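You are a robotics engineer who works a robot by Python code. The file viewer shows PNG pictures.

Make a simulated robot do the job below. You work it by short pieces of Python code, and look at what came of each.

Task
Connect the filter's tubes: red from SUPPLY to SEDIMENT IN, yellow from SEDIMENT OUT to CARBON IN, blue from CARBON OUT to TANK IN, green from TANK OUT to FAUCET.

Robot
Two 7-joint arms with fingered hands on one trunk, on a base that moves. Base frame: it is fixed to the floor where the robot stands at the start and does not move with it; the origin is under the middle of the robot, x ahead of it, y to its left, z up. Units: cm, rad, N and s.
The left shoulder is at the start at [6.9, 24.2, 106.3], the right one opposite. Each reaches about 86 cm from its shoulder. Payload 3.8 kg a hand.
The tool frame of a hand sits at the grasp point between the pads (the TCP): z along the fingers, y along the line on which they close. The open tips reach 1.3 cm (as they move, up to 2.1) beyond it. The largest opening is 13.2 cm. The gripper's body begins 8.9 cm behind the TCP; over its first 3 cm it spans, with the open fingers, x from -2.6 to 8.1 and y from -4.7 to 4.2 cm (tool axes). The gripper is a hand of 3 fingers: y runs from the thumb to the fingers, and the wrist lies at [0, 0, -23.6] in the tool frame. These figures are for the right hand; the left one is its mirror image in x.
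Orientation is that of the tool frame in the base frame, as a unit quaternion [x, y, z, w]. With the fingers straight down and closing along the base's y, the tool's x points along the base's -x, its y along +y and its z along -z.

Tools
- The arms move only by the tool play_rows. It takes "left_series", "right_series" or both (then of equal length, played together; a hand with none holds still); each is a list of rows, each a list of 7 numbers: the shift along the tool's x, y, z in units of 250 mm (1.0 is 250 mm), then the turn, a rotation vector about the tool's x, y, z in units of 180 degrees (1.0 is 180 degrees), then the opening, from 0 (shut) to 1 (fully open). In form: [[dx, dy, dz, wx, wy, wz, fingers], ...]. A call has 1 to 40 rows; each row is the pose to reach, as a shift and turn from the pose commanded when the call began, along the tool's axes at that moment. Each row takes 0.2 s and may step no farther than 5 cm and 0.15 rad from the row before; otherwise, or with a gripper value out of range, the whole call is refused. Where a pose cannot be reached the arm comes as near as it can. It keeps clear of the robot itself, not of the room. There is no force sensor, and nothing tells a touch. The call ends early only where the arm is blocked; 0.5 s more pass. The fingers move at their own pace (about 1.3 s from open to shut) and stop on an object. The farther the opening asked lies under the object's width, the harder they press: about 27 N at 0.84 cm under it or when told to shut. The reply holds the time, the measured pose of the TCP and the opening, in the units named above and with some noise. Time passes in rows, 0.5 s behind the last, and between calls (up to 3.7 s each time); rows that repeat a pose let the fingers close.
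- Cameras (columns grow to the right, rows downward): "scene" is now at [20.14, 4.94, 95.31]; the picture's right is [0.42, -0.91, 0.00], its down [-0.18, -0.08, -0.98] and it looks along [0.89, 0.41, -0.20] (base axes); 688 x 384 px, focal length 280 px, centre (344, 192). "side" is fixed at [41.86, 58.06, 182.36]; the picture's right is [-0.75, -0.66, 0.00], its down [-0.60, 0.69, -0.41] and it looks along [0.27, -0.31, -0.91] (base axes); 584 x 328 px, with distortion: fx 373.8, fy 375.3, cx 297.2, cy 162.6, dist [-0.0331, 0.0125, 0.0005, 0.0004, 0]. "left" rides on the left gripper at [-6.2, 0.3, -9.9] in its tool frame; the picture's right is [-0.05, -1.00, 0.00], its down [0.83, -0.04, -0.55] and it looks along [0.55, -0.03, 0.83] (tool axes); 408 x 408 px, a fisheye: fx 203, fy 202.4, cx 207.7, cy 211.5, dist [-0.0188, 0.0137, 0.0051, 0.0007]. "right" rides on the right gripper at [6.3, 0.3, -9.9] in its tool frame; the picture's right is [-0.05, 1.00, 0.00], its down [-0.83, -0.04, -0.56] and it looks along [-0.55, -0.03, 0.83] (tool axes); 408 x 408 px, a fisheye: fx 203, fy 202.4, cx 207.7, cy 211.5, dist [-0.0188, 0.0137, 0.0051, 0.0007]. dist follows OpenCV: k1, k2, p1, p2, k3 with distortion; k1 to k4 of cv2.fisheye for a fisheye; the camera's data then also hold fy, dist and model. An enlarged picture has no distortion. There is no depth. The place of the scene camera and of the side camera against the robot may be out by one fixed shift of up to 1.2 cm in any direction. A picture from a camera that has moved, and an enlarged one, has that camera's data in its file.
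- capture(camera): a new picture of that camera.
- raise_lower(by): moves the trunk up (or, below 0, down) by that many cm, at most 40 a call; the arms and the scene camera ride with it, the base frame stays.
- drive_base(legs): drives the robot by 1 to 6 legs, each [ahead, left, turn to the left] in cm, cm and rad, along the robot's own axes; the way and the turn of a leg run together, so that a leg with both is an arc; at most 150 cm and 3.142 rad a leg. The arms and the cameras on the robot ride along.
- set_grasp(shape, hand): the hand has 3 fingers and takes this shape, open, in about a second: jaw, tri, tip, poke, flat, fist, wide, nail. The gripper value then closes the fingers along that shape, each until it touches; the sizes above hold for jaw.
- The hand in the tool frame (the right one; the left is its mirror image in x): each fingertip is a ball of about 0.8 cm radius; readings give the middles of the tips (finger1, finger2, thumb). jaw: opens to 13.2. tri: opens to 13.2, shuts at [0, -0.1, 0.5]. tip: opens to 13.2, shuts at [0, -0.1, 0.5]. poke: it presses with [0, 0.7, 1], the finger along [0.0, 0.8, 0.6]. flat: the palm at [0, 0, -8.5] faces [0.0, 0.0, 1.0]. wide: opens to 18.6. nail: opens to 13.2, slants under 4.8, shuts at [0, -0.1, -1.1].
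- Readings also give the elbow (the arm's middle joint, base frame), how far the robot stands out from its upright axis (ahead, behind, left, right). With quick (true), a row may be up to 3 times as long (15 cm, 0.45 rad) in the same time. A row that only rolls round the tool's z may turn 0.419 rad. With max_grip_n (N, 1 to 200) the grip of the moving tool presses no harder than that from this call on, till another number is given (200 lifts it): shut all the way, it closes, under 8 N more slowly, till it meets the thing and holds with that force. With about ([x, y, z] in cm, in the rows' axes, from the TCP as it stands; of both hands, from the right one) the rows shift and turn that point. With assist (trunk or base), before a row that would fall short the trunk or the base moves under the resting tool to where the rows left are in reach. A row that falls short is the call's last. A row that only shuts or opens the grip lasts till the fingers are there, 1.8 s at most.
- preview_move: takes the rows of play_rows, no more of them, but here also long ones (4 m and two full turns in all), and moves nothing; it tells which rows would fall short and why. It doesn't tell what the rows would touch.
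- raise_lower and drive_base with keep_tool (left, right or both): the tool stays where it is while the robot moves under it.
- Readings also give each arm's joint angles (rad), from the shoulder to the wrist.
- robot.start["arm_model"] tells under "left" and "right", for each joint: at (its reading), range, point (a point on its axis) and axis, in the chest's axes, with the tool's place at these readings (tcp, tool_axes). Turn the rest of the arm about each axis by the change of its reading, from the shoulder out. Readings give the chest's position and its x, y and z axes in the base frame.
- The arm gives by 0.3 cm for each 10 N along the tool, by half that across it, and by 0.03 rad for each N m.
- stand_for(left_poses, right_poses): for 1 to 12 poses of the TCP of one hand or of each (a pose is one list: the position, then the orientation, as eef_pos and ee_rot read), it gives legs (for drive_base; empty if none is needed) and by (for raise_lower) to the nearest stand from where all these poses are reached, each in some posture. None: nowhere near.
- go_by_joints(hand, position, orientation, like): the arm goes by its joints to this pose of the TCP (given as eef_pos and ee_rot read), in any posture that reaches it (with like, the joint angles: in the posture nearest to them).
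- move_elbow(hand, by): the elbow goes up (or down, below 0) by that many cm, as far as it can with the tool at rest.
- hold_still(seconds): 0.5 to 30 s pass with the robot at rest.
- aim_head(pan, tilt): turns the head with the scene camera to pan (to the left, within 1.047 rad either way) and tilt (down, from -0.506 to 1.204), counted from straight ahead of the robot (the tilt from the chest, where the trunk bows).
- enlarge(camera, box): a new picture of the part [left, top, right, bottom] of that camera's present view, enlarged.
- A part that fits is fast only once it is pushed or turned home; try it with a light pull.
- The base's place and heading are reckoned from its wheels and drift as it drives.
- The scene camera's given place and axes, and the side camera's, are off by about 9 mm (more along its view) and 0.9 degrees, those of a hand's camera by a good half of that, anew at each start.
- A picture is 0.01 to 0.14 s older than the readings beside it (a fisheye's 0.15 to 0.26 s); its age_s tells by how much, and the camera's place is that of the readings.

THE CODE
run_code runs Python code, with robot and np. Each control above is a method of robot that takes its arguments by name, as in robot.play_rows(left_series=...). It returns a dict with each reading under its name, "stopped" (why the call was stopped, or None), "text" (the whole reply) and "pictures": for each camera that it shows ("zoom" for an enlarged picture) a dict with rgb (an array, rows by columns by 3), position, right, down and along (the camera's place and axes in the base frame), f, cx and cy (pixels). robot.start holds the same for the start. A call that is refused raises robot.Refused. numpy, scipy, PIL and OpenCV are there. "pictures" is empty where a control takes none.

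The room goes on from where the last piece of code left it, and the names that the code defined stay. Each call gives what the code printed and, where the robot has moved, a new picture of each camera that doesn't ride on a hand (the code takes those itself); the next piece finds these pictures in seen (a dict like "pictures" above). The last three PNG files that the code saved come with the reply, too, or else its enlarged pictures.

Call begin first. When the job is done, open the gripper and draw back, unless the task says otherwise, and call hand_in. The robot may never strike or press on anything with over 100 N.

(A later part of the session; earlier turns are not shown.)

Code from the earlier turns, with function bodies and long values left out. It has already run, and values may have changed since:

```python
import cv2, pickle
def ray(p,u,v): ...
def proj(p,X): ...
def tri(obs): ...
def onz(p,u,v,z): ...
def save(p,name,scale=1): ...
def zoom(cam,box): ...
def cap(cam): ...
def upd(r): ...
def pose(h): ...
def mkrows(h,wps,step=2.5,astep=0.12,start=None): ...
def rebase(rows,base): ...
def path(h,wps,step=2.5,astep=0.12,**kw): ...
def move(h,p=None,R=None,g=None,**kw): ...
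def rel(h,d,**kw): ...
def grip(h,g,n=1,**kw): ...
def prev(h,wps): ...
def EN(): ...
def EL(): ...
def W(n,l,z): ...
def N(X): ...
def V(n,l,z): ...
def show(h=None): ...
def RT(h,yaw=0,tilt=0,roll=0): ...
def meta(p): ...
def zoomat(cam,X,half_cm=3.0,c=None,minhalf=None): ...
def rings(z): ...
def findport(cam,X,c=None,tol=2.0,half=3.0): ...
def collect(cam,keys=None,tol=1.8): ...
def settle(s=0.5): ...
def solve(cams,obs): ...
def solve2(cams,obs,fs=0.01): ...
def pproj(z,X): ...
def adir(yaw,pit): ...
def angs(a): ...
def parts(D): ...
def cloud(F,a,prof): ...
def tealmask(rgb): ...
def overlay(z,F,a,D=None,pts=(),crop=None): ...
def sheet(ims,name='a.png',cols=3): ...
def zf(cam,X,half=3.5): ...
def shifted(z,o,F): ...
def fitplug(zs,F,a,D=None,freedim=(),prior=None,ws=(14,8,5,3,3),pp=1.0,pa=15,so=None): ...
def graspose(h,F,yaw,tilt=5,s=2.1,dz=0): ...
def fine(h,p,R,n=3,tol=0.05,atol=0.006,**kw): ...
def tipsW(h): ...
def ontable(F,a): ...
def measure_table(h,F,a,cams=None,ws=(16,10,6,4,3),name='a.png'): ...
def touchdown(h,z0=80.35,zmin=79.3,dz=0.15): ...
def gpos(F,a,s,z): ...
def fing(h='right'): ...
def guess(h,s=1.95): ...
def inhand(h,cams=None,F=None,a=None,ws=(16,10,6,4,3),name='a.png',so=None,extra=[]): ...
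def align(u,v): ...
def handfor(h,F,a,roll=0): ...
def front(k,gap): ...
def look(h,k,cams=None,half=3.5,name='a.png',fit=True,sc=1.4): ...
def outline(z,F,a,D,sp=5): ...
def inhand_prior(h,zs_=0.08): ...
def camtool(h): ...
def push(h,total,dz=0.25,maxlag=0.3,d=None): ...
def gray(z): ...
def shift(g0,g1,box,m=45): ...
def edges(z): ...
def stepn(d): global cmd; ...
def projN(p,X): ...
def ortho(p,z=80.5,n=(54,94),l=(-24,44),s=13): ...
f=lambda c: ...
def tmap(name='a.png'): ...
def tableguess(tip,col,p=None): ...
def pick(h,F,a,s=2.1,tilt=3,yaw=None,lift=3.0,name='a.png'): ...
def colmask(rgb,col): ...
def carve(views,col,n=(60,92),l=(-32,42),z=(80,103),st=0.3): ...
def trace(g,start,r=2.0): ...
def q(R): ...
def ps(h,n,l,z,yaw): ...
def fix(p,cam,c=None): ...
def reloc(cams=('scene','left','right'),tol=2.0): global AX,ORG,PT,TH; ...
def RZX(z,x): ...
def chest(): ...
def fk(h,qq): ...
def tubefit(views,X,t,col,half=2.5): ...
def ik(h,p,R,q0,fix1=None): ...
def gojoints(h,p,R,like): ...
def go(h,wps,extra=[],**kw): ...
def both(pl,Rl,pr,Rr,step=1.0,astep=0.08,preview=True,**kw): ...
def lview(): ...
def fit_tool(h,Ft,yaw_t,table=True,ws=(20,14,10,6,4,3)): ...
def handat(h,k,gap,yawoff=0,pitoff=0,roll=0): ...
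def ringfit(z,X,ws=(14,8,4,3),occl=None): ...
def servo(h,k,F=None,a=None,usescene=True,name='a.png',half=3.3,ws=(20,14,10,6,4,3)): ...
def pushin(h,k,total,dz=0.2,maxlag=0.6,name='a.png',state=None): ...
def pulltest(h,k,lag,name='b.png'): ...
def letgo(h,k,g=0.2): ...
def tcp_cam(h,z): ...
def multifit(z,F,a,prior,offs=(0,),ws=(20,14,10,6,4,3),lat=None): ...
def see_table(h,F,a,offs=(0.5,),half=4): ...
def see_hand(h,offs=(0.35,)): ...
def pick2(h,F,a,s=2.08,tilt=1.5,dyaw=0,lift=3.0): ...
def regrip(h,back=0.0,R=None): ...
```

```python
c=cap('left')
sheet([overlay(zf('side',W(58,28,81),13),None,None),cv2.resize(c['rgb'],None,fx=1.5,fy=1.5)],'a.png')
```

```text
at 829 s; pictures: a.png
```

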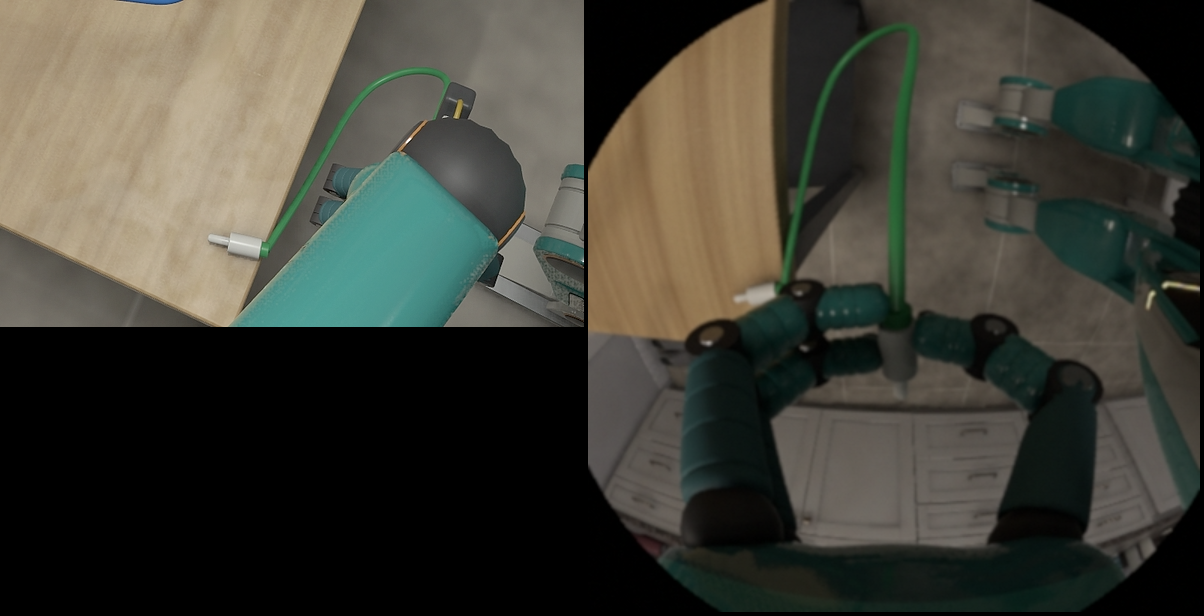

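```python
go('left',[(W(51.5,30.5,92),RT('left',90,0)),(W(57,29,92),RT('left',90,0))],step=0.4,astep=0.035);settle(1.0)
sheet([overlay(zf('side',W(62,26,81),14),None,None),cv2.resize(cap('left')['rgb'],None,fx=1.5,fy=1.5)],'b.png')
show('left');tmap('a.png')
```

```text
left nlz [56.838 28.983 92.04 ] x [-0.002  1.    -0.006] z [-0.001 -0.006 -1.   ] gap 0.69 q [2.154, 0.773, -1.82, 2.1, 1.777, -1.051, 1.635] elb [ 55.427  55.6   129.86 ]
at 835 s; pictures: scene, side, b.png, a.png
```

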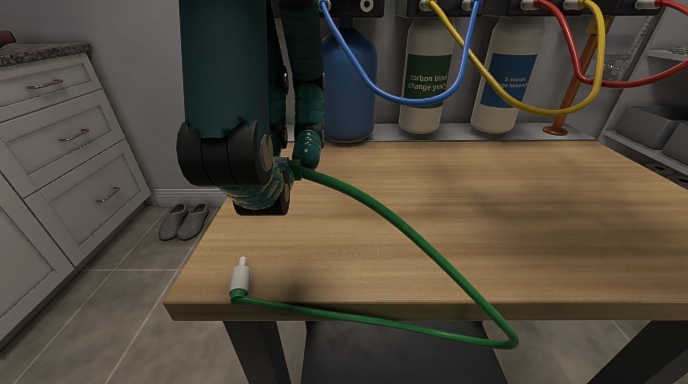

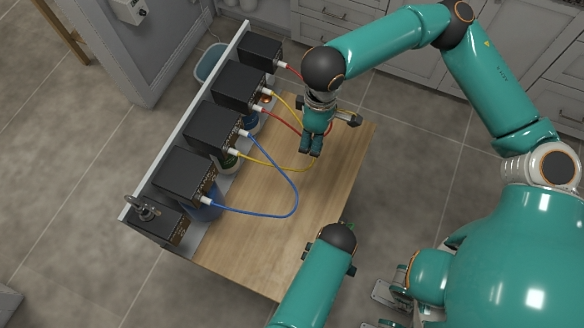

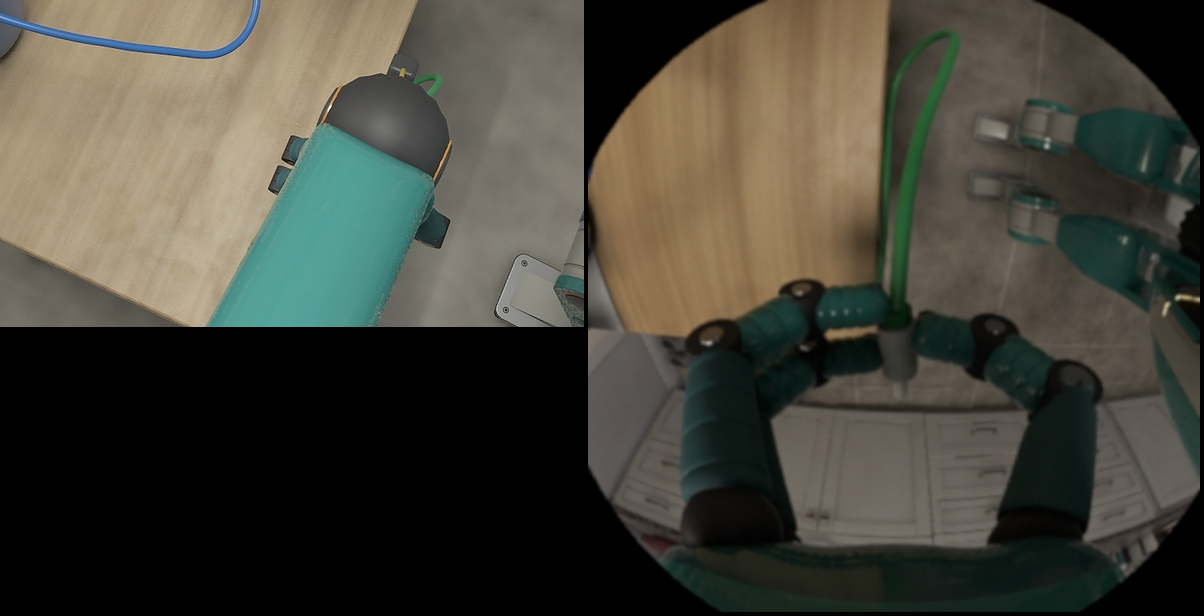

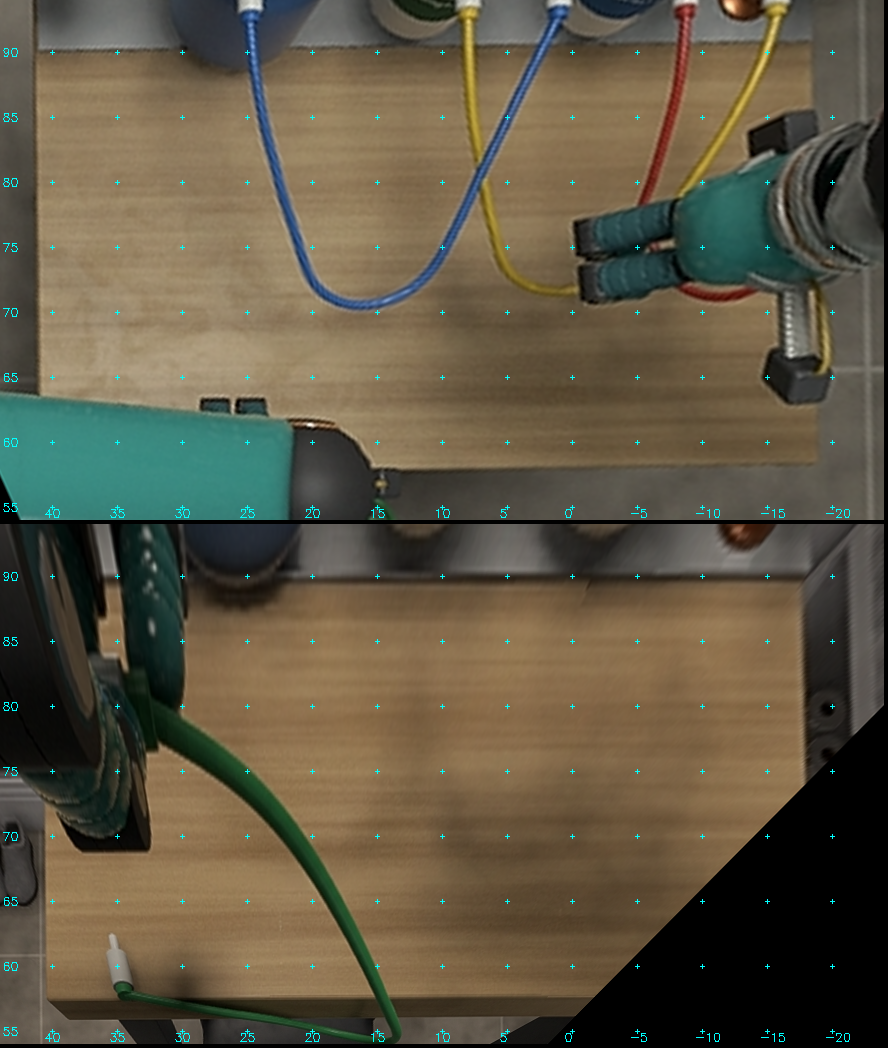

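```python
go('left',[(W(59,30,96),RT('left',95,0)),(W(67,34,97),RT('left',95,0))],step=0.4,astep=0.035);settle(1.5)
sheet([overlay(zf('side',W(62,26,81),14),None,None),cv2.resize(cap('left')['rgb'],None,fx=1.5,fy=1.5)],'b.png')
show('left');tmap('a.png')
```

```text
left nlz [67.161 34.018 96.89 ] x [-0.087  0.996  0.004] z [-0.005  0.003 -1.   ] gap 0.69 q [2.136, 0.901, -1.782, 1.796, 1.932, -1.22, 1.285] elb [ 54.085  59.29  130.19 ]
at 844 s; pictures: scene, side, b.png, a.png
```

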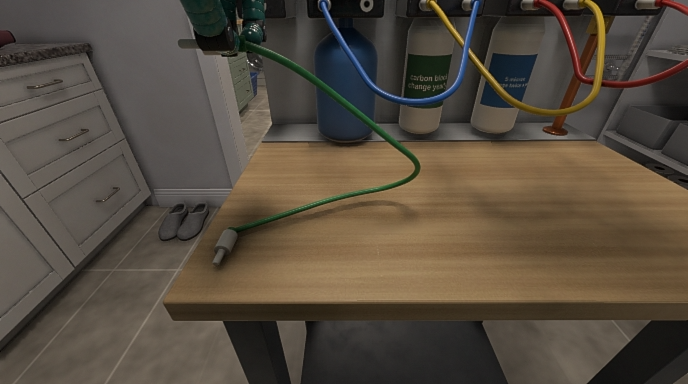

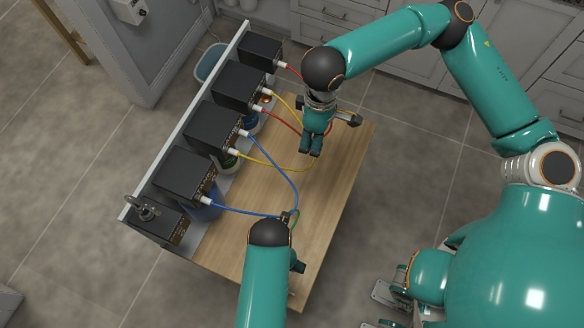

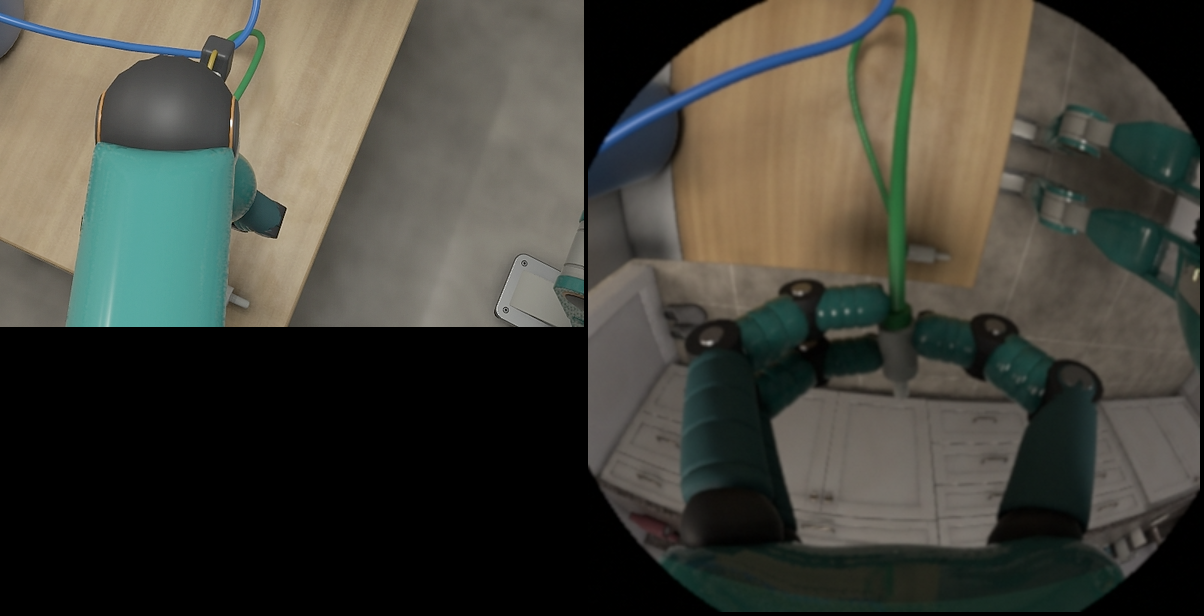

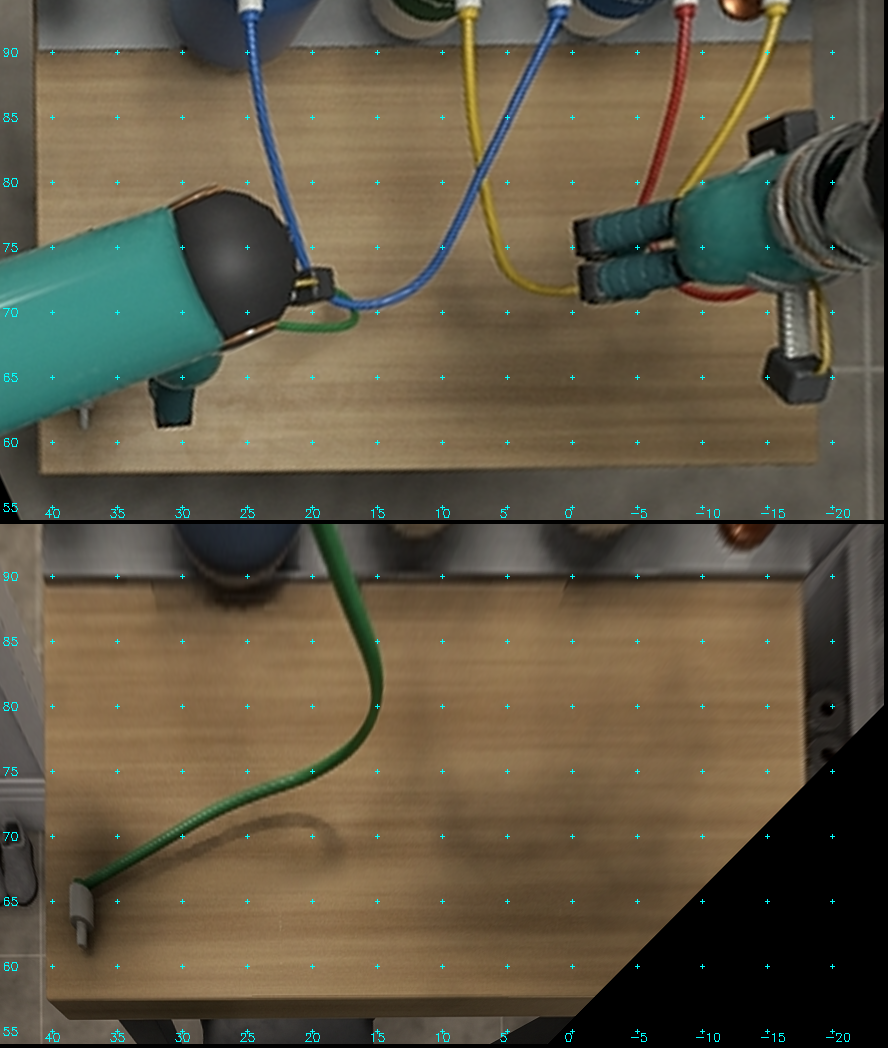

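```python
go('left',[(W(67,32,100),RT('left',70,0)),(W(71,32,106),RT('left',35,0))],step=0.4,astep=0.03);settle(2)
robot.aim_head(pan=0,tilt=0.45);settle(1)
sheet([overlay(zf('side',W(66,30,88),16),None,None),cv2.resize(cap('left')['rgb'],None,fx=1.5,fy=1.5)],'b.png')
show('left')
```

```text
left nlz [ 70.961  31.953 106.21 ] x [0.815 0.579 0.007] z [ 0.005  0.005 -1.   ] gap 0.69 q [2.168, 0.843, -1.574, 1.538, 1.995, -1.497, 0.143] elb [ 54.61   57.008 130.71 ]
at 856 s; pictures: scene, side, b.png
```

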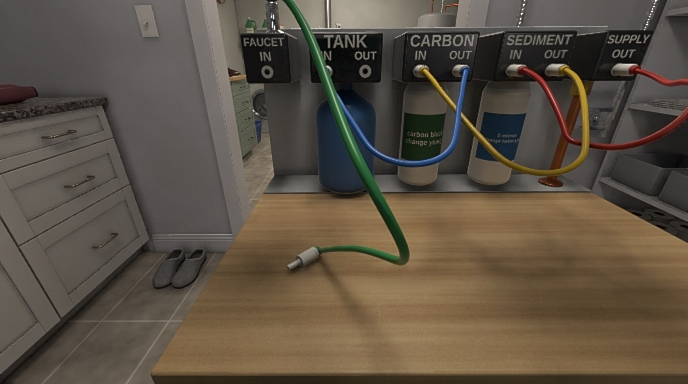

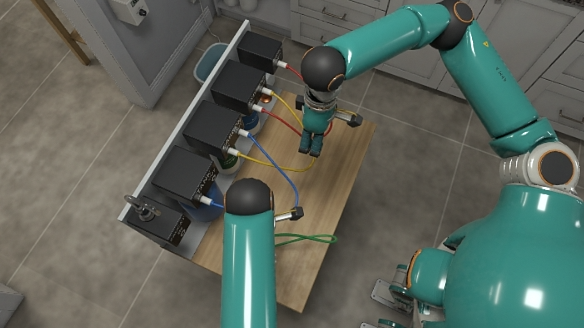

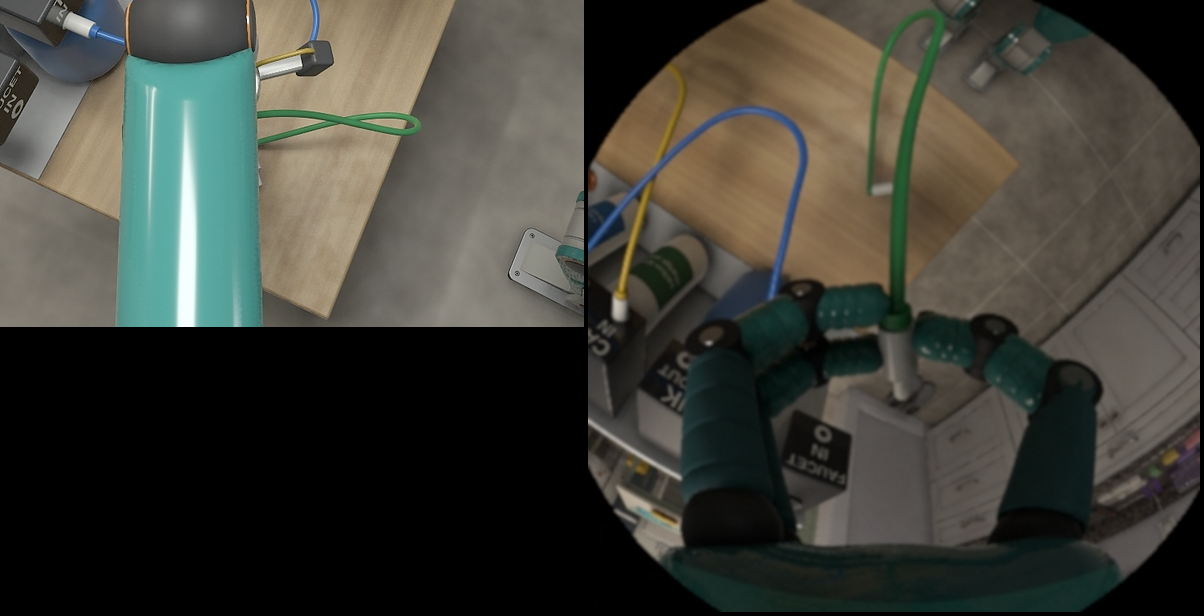

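```python
go('left',[(W(75,36,114),RT('left',25,0))],step=0.4,astep=0.03);settle(2.5)
sheet([overlay(zf('scene',W(74,32,85),9),None,None),cv2.resize(cap('left')['rgb'],None,fx=1.5,fy=1.5)],'b.png')
show('left')
```

```text
left nlz [ 74.995  36.221 113.9  ] x [ 0.906  0.423 -0.003] z [-0.002 -0.002 -1.   ] gap 0.68 q [2.22, 0.85, -1.538, 1.255, 2.035, -1.686, -0.264] elb [ 53.838  57.058 132.77 ]
at 864 s; pictures: scene, side, b.png
```

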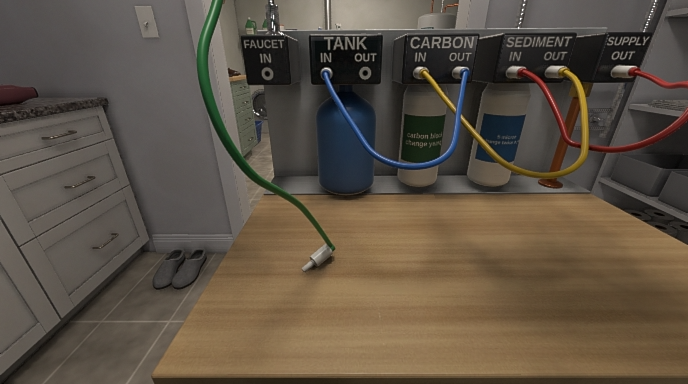

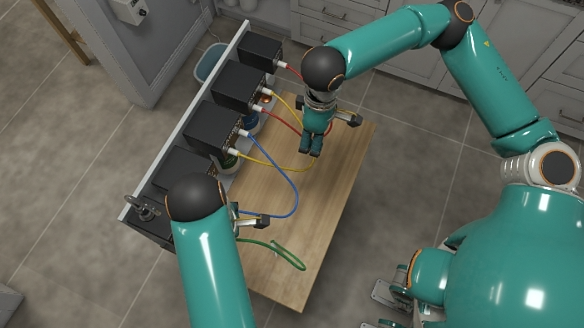

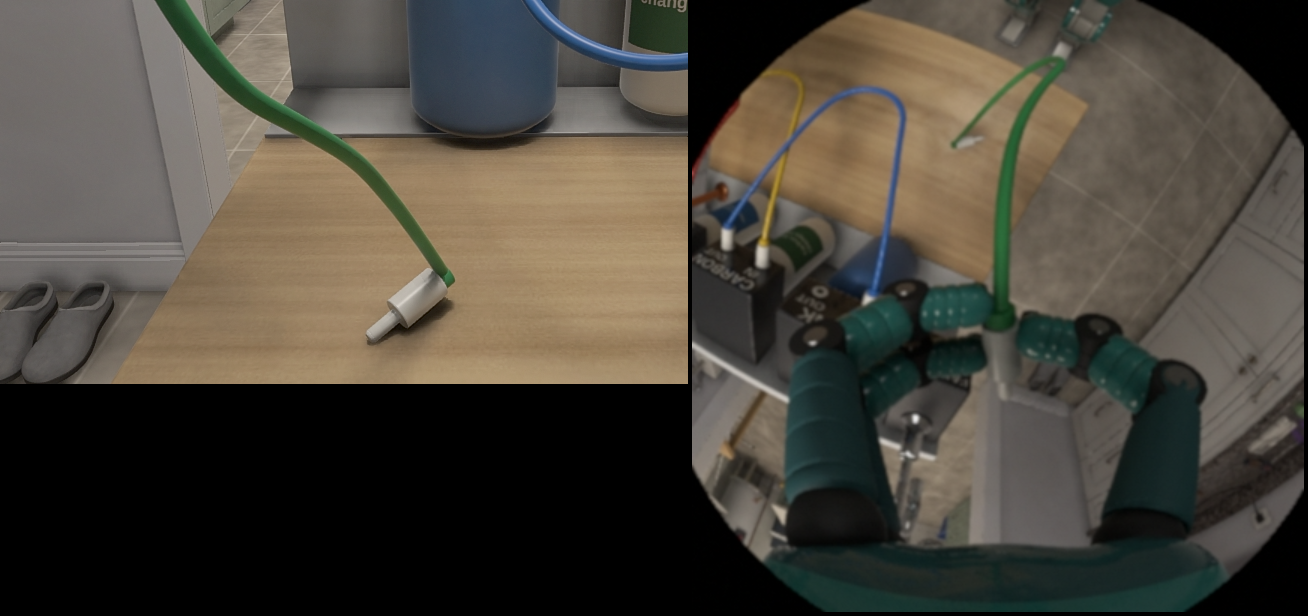

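```python
go('left',[(W(75,36,119.5),RT('left',25,0))],step=0.4,astep=0.03);settle(3)
sheet([overlay(zf('scene',W(74,30,85),9),None,None),cv2.resize(cap('left')['rgb'],None,fx=1.5,fy=1.5)],'b.png')
show('left')
```

```text
left nlz [ 74.96   35.854 119.57 ] x [ 0.909  0.416 -0.003] z [-0.002 -0.004 -1.   ] gap 0.68 q [2.288, 0.796, -1.496, 1.091, 2.047, -1.819, -0.328] elb [ 53.63   54.687 134.57 ]
at 870 s; pictures: scene, side, b.png
```

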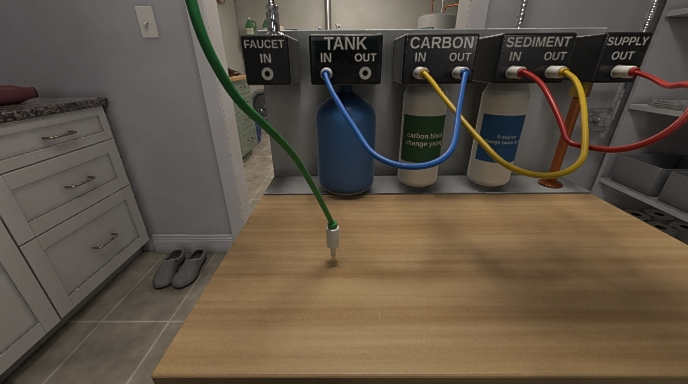

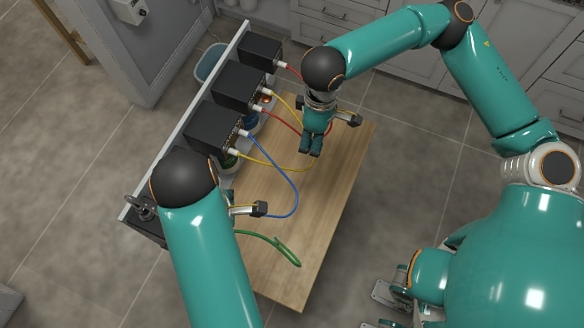

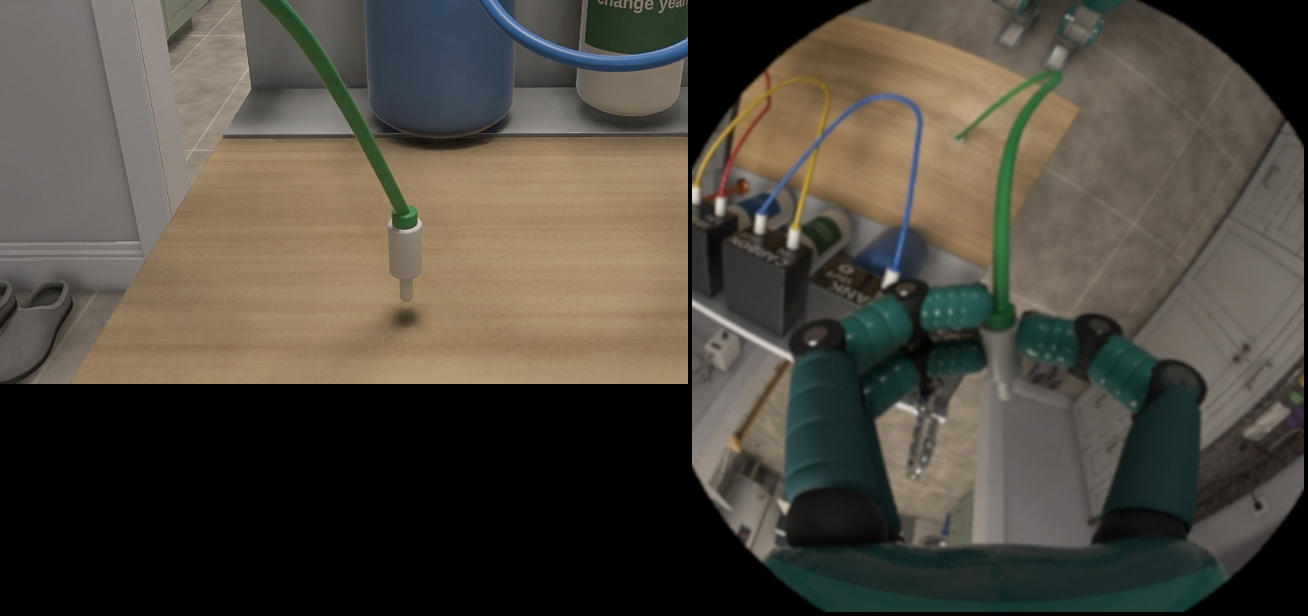

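```python
go('left',[(W(77,41.5,120),RT('left',25,0))],step=0.3,astep=0.03);settle(3)
ims=[overlay(zf('scene',W(74,33,83),7),None,None)]
go('left',[(W(76,41.5,118.3),RT('left',25,0)),(W(73,41.5,117),RT('left',25,0))],step=0.3);settle(0.5)
ims.append(overlay(zf('scene',W(74,33,83),7),None,None))
go('left',[(W(70,41.5,113.5),RT('left',27,0))],step=0.3);settle(1)
ims.append(overlay(zf('scene',W(74,33,83),7),None,None))
sheet(ims,'b.png',cols=2);show('left');tmap('a.png')
```

```text
left nlz [ 69.95   41.724 113.53 ] x [0.893 0.449 0.006] z [ 0.006  0.002 -1.   ] gap 0.68 q [2.218, 1.093, -1.52, 1.578, 2.04, -1.669, -0.159] elb [ 50.621  63.8   132.61 ]
at 887 s; pictures: scene, side, b.png, a.png
```

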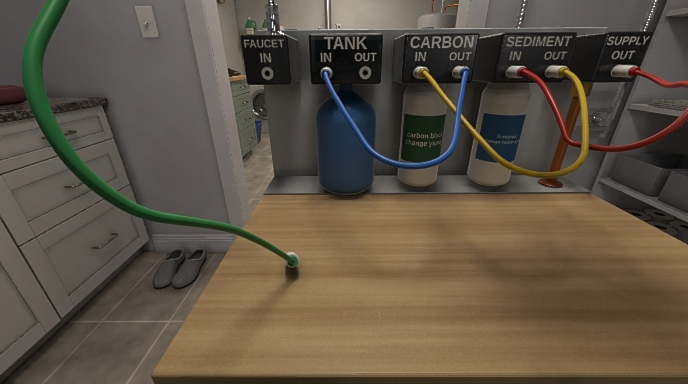

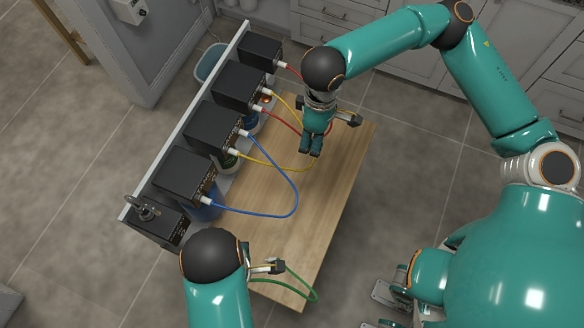

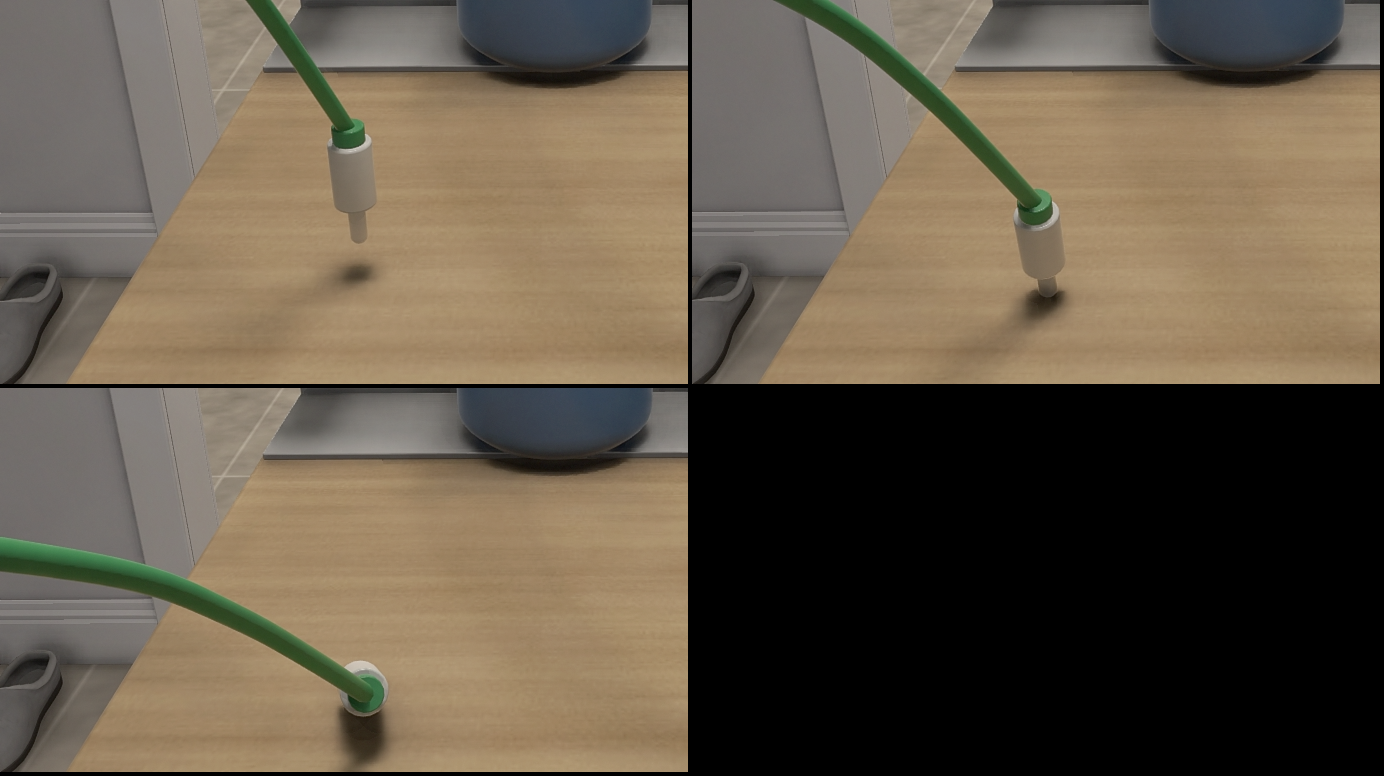

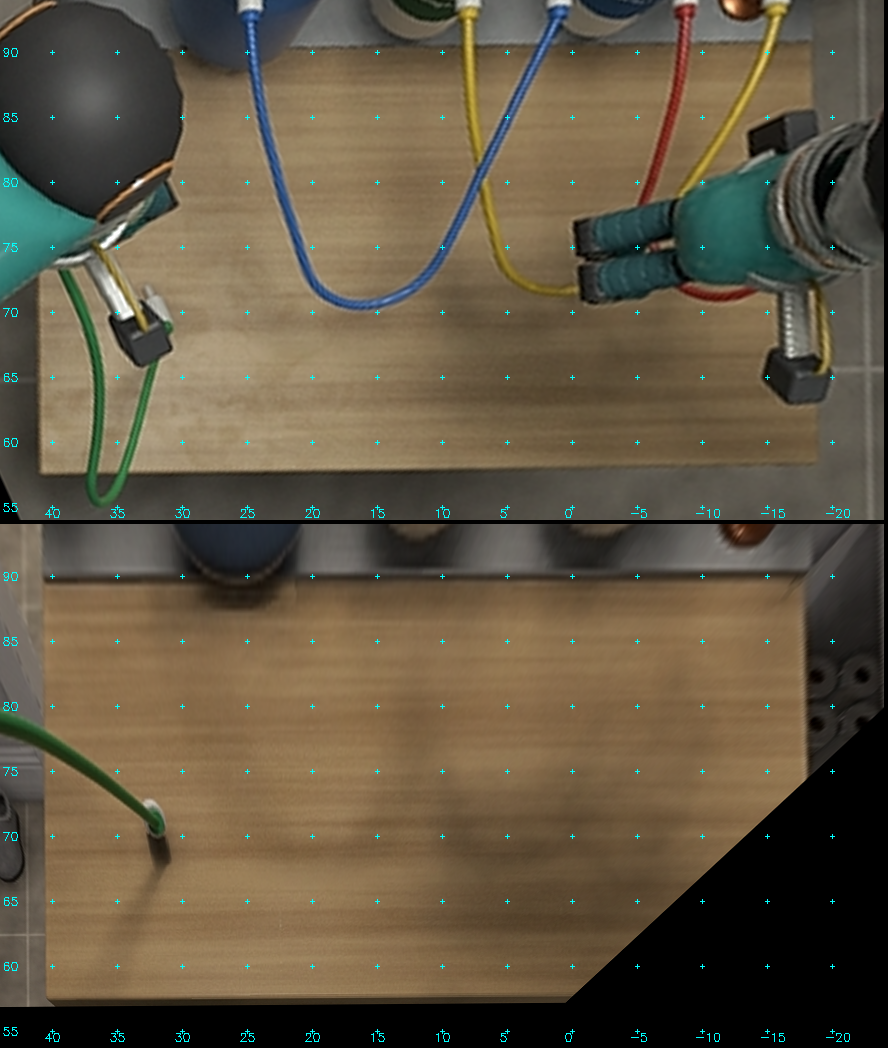

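```python
go('left',[(W(66,42,107),RT('left',33,0))],step=0.4,astep=0.03);settle(0.5)
ims=[overlay(zf('scene',W(70,33,83),8),None,None)]
go('left',[(W(61.5,43,100),RT('left',42,0))],step=0.4,astep=0.03);settle(1)
ims.append(overlay(zf('scene',W(70,33,83),8),None,None))
sheet(ims,'b.png',cols=2);show('left');tmap('a.png')
```

```text
left nlz [61.624 42.948 99.96 ] x [0.74  0.672 0.   ] z [ 0.  0. -1.] gap 0.68 q [2.096, 1.267, -1.648, 2.108, 1.887, -1.346, 0.367] elb [ 48.474  69.231 129.01 ]
at 898 s; pictures: scene, side, b.png, a.png
```

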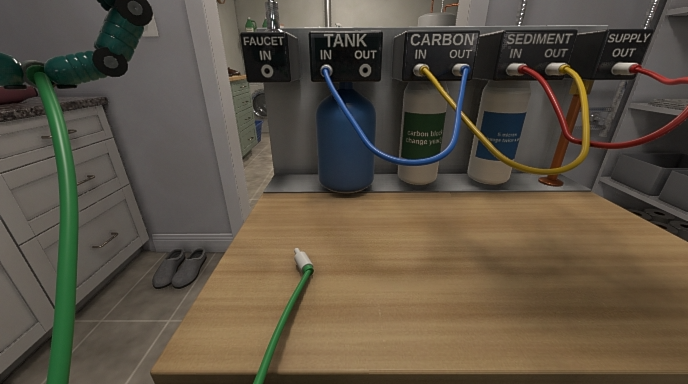

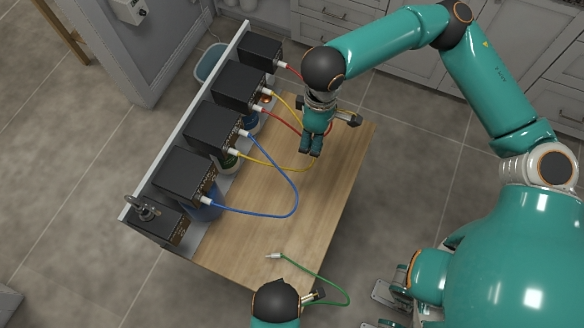

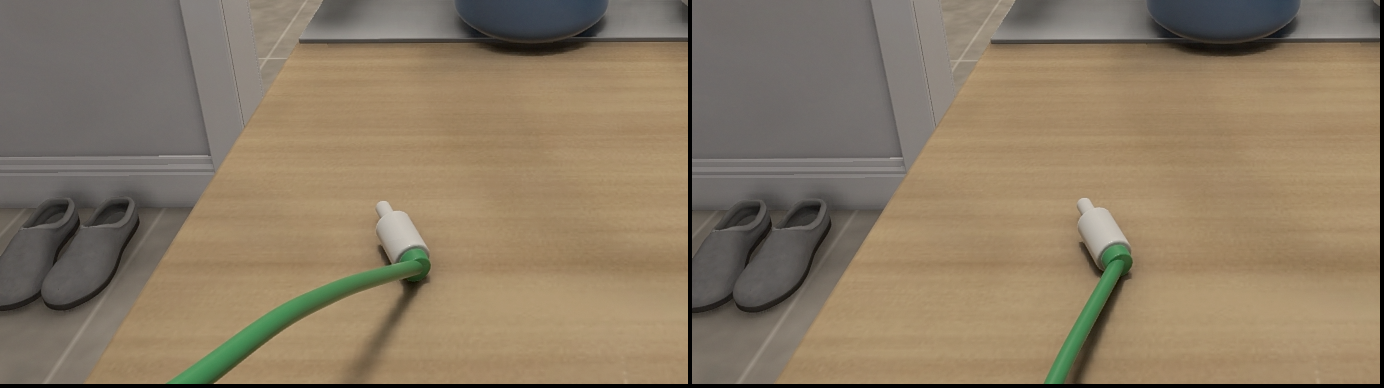

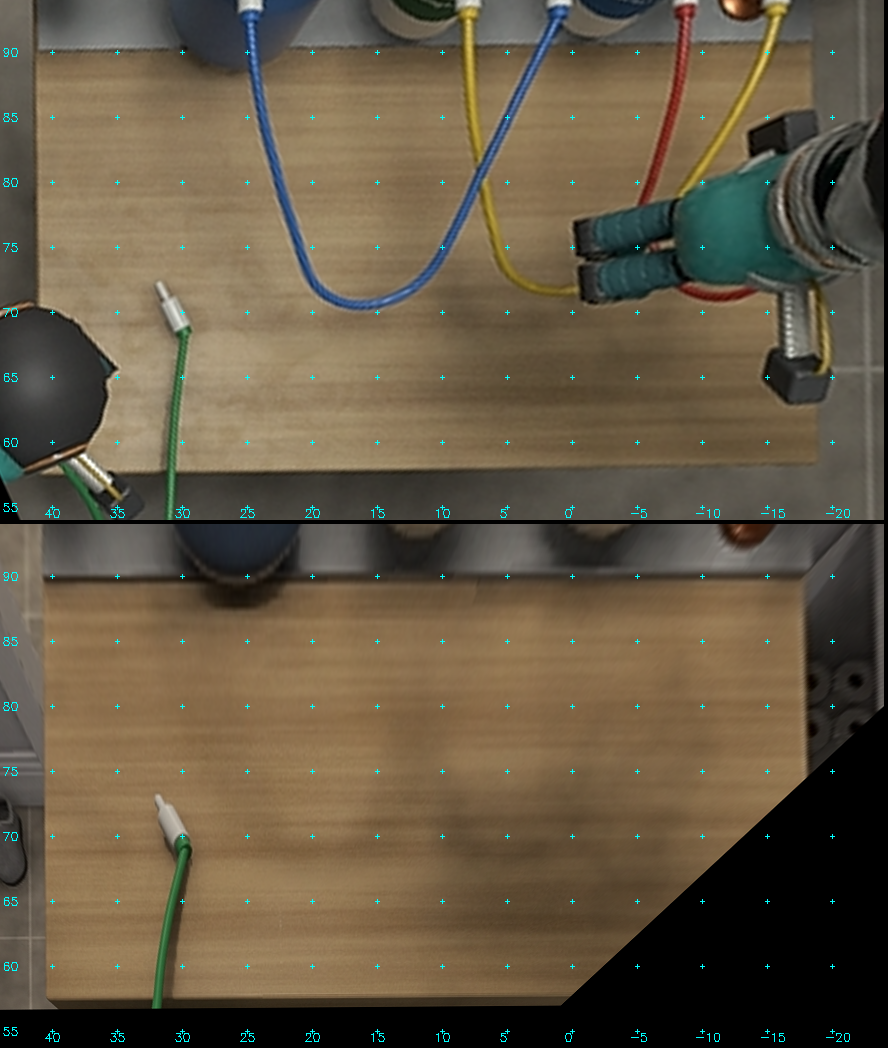

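```python
go('left',[(W(58.5,43.5,95),RT('left',72,0))],step=0.3,astep=0.025);settle(2)
ims=[overlay(zf('scene',W(70,31,81),5),None,None)]
sheet(ims,'b.png',cols=2);show('left');tmap('a.png')
```

```text
left nlz [58.363 43.589 95.14 ] x [ 0.31   0.951 -0.006] z [ 0.001 -0.006 -1.   ] gap 0.68 q [2.028, 1.281, -1.73, 2.244, 1.754, -1.227, 0.988] elb [ 48.302  70.001 128.2  ]
at 905 s; pictures: scene, side, b.png, a.png
```

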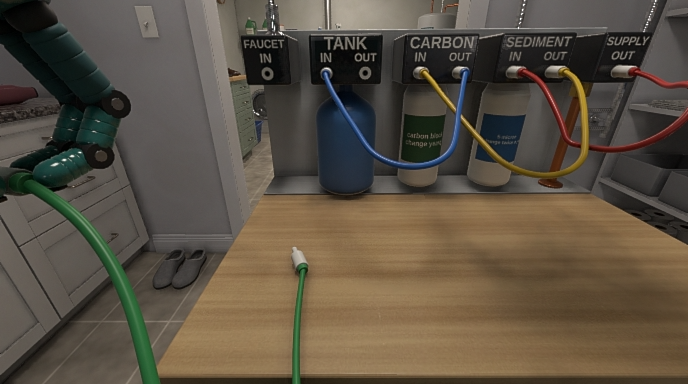

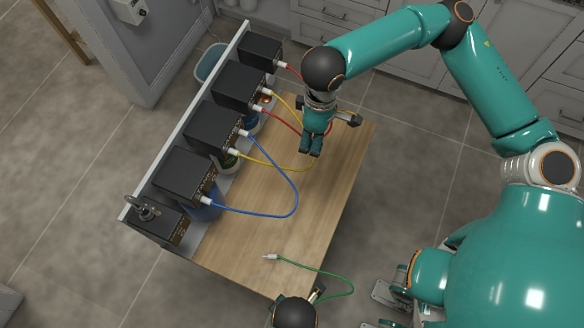

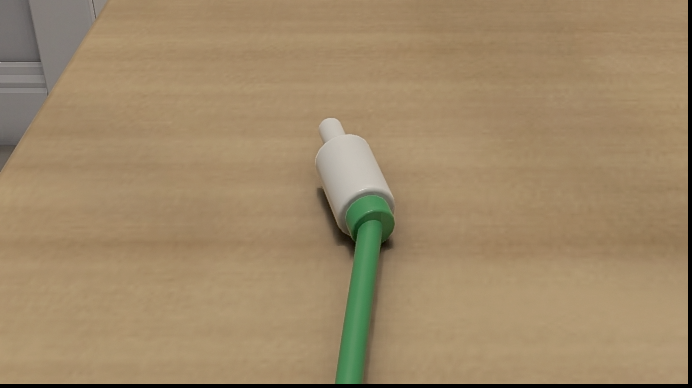

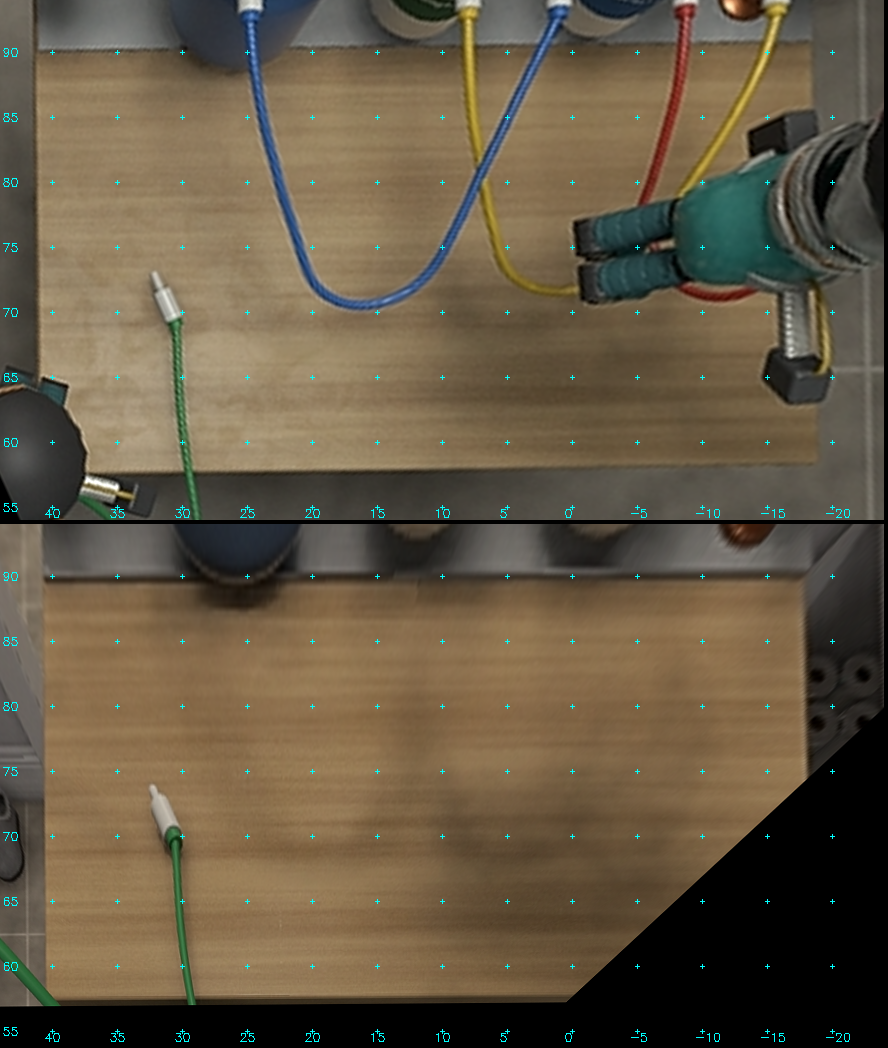

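```python
G2=W(71.6,31.4,80.75);A2=adir(25,0)
G2,A2,_,im0=see_table('scene',G2,A2,half=3.5)
yw=angs(A2)[0]+2
go('right',[(W(70,31,106),RT('right',yw,1.5),0.19)],step=2.0,extra=[(gpos(G2,A2,2.1,80),RT('right',yw,1.5))])
go('right',[(gpos(G2,A2,2.1,84),RT('right',yw,1.5),0.19)],step=1.5);settle()
show()
G2,A2,p_,im=see_table('right',G2,A2);sheet([im0,im],'a.png')
```

```text
scene plug [71.842 31.801 80.749] [22.5 -2.4] ([117], 0.46) 
left nlz [58.275 43.576 95.13 ] x [ 0.31   0.951 -0.006] z [ 0.001 -0.006 -1.   ] gap 0.68 q [2.03, 1.283, -1.73, 2.248, 1.754, -1.227, 0.99] elb [ 48.109  69.989 128.27 ]
right nlz [70.073 31.188 83.95 ] x [-0.908 -0.418 -0.028] z [ 0.025  0.012 -1.   ] gap 2.46 q [1.721, 0.379, -1.466, 1.321, 1.511, -1.346, -0.688] elb [ 59.156   3.419 113.5  ]
right plug [71.917 32.037 80.747] [23.  -0.1] ([124], 0.11) ('tool', array([-2.037,  0.064,  3.124]))
at 914 s; pictures: scene, side, a.png
```

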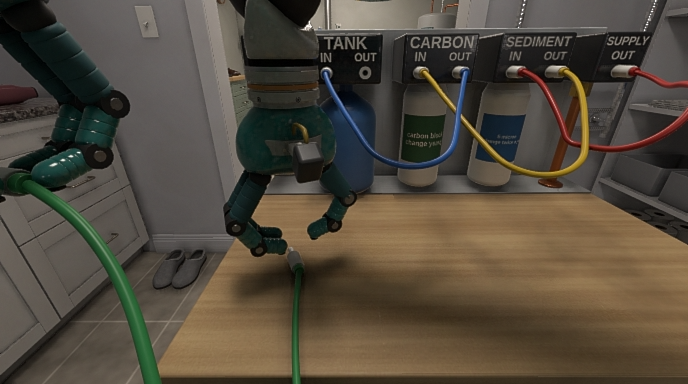

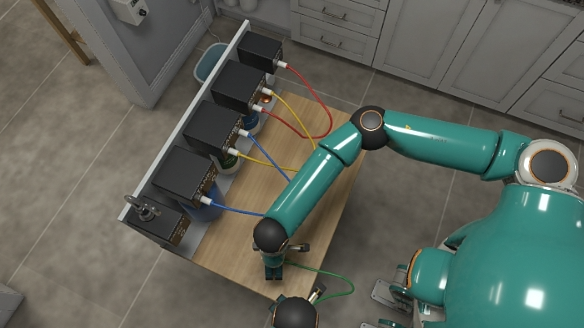

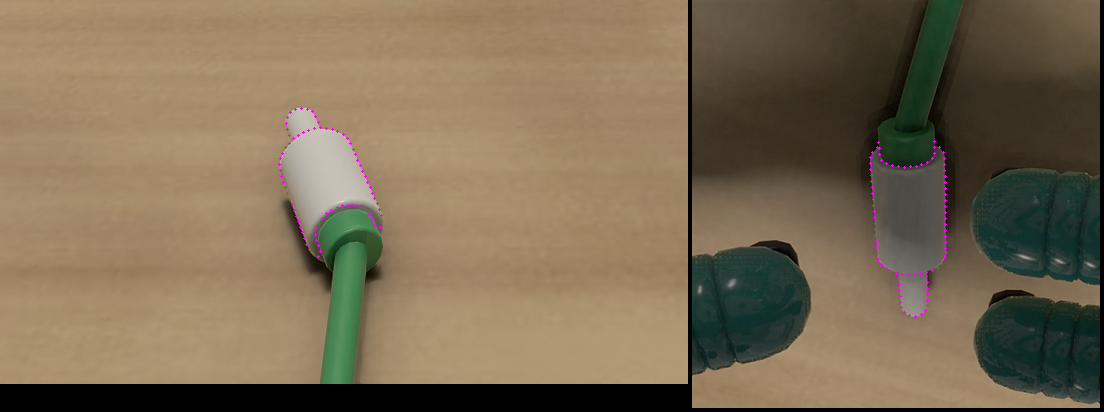

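```python
pick2('right',G2,A2,s=2.0,dyaw=2,lift=3)
show()
```

```text
right plug [71.918 32.038 80.745] [23.  -0.1] ([123], 0.11) ('tool', array([-2.038,  0.065,  3.126]))
right plug [71.849 32.145 80.758] [23. -0.] ([121], 0.19) ('tool', array([-1.996, -0.084, -0.244]))
touch [80.5  80.32 80.16 79.97 79.85 79.75 79.7  79.68] 0.23
right in hand [-1.985 -0.356 -0.95 ] [-0.99  -0.139  0.028] ([113], 0.49) [[1.17, 1.11, -1.14], [-1.15, 1.18, -1.01], [-0.04, -1.31, -1.29]]
right in hand [-2.002 -0.381 -0.889] [-0.99  -0.141  0.014] ([112], 0.4) [[1.17, 1.11, -1.14], [-1.22, 1.07, -1.0], [-0.01, -1.35, -1.18]]
left nlz [58.402 43.482 95.23 ] x [ 0.31   0.951 -0.006] z [ 0.001 -0.006 -1.   ] gap 0.7 q [2.03, 1.285, -1.728, 2.25, 1.754, -1.227, 0.99] elb [ 48.211  69.914 128.02 ]
right nlz [70.059 31.308 82.57 ] x [-0.908 -0.418 -0.03 ] z [ 0.027  0.012 -1.   ] gap 0.64 q [1.709, 0.363, -1.482, 1.302, 1.503, -1.325, -0.691] elb [ 58.883   4.168 113.02 ]
at 927 s; pictures: scene, side, a.png
```

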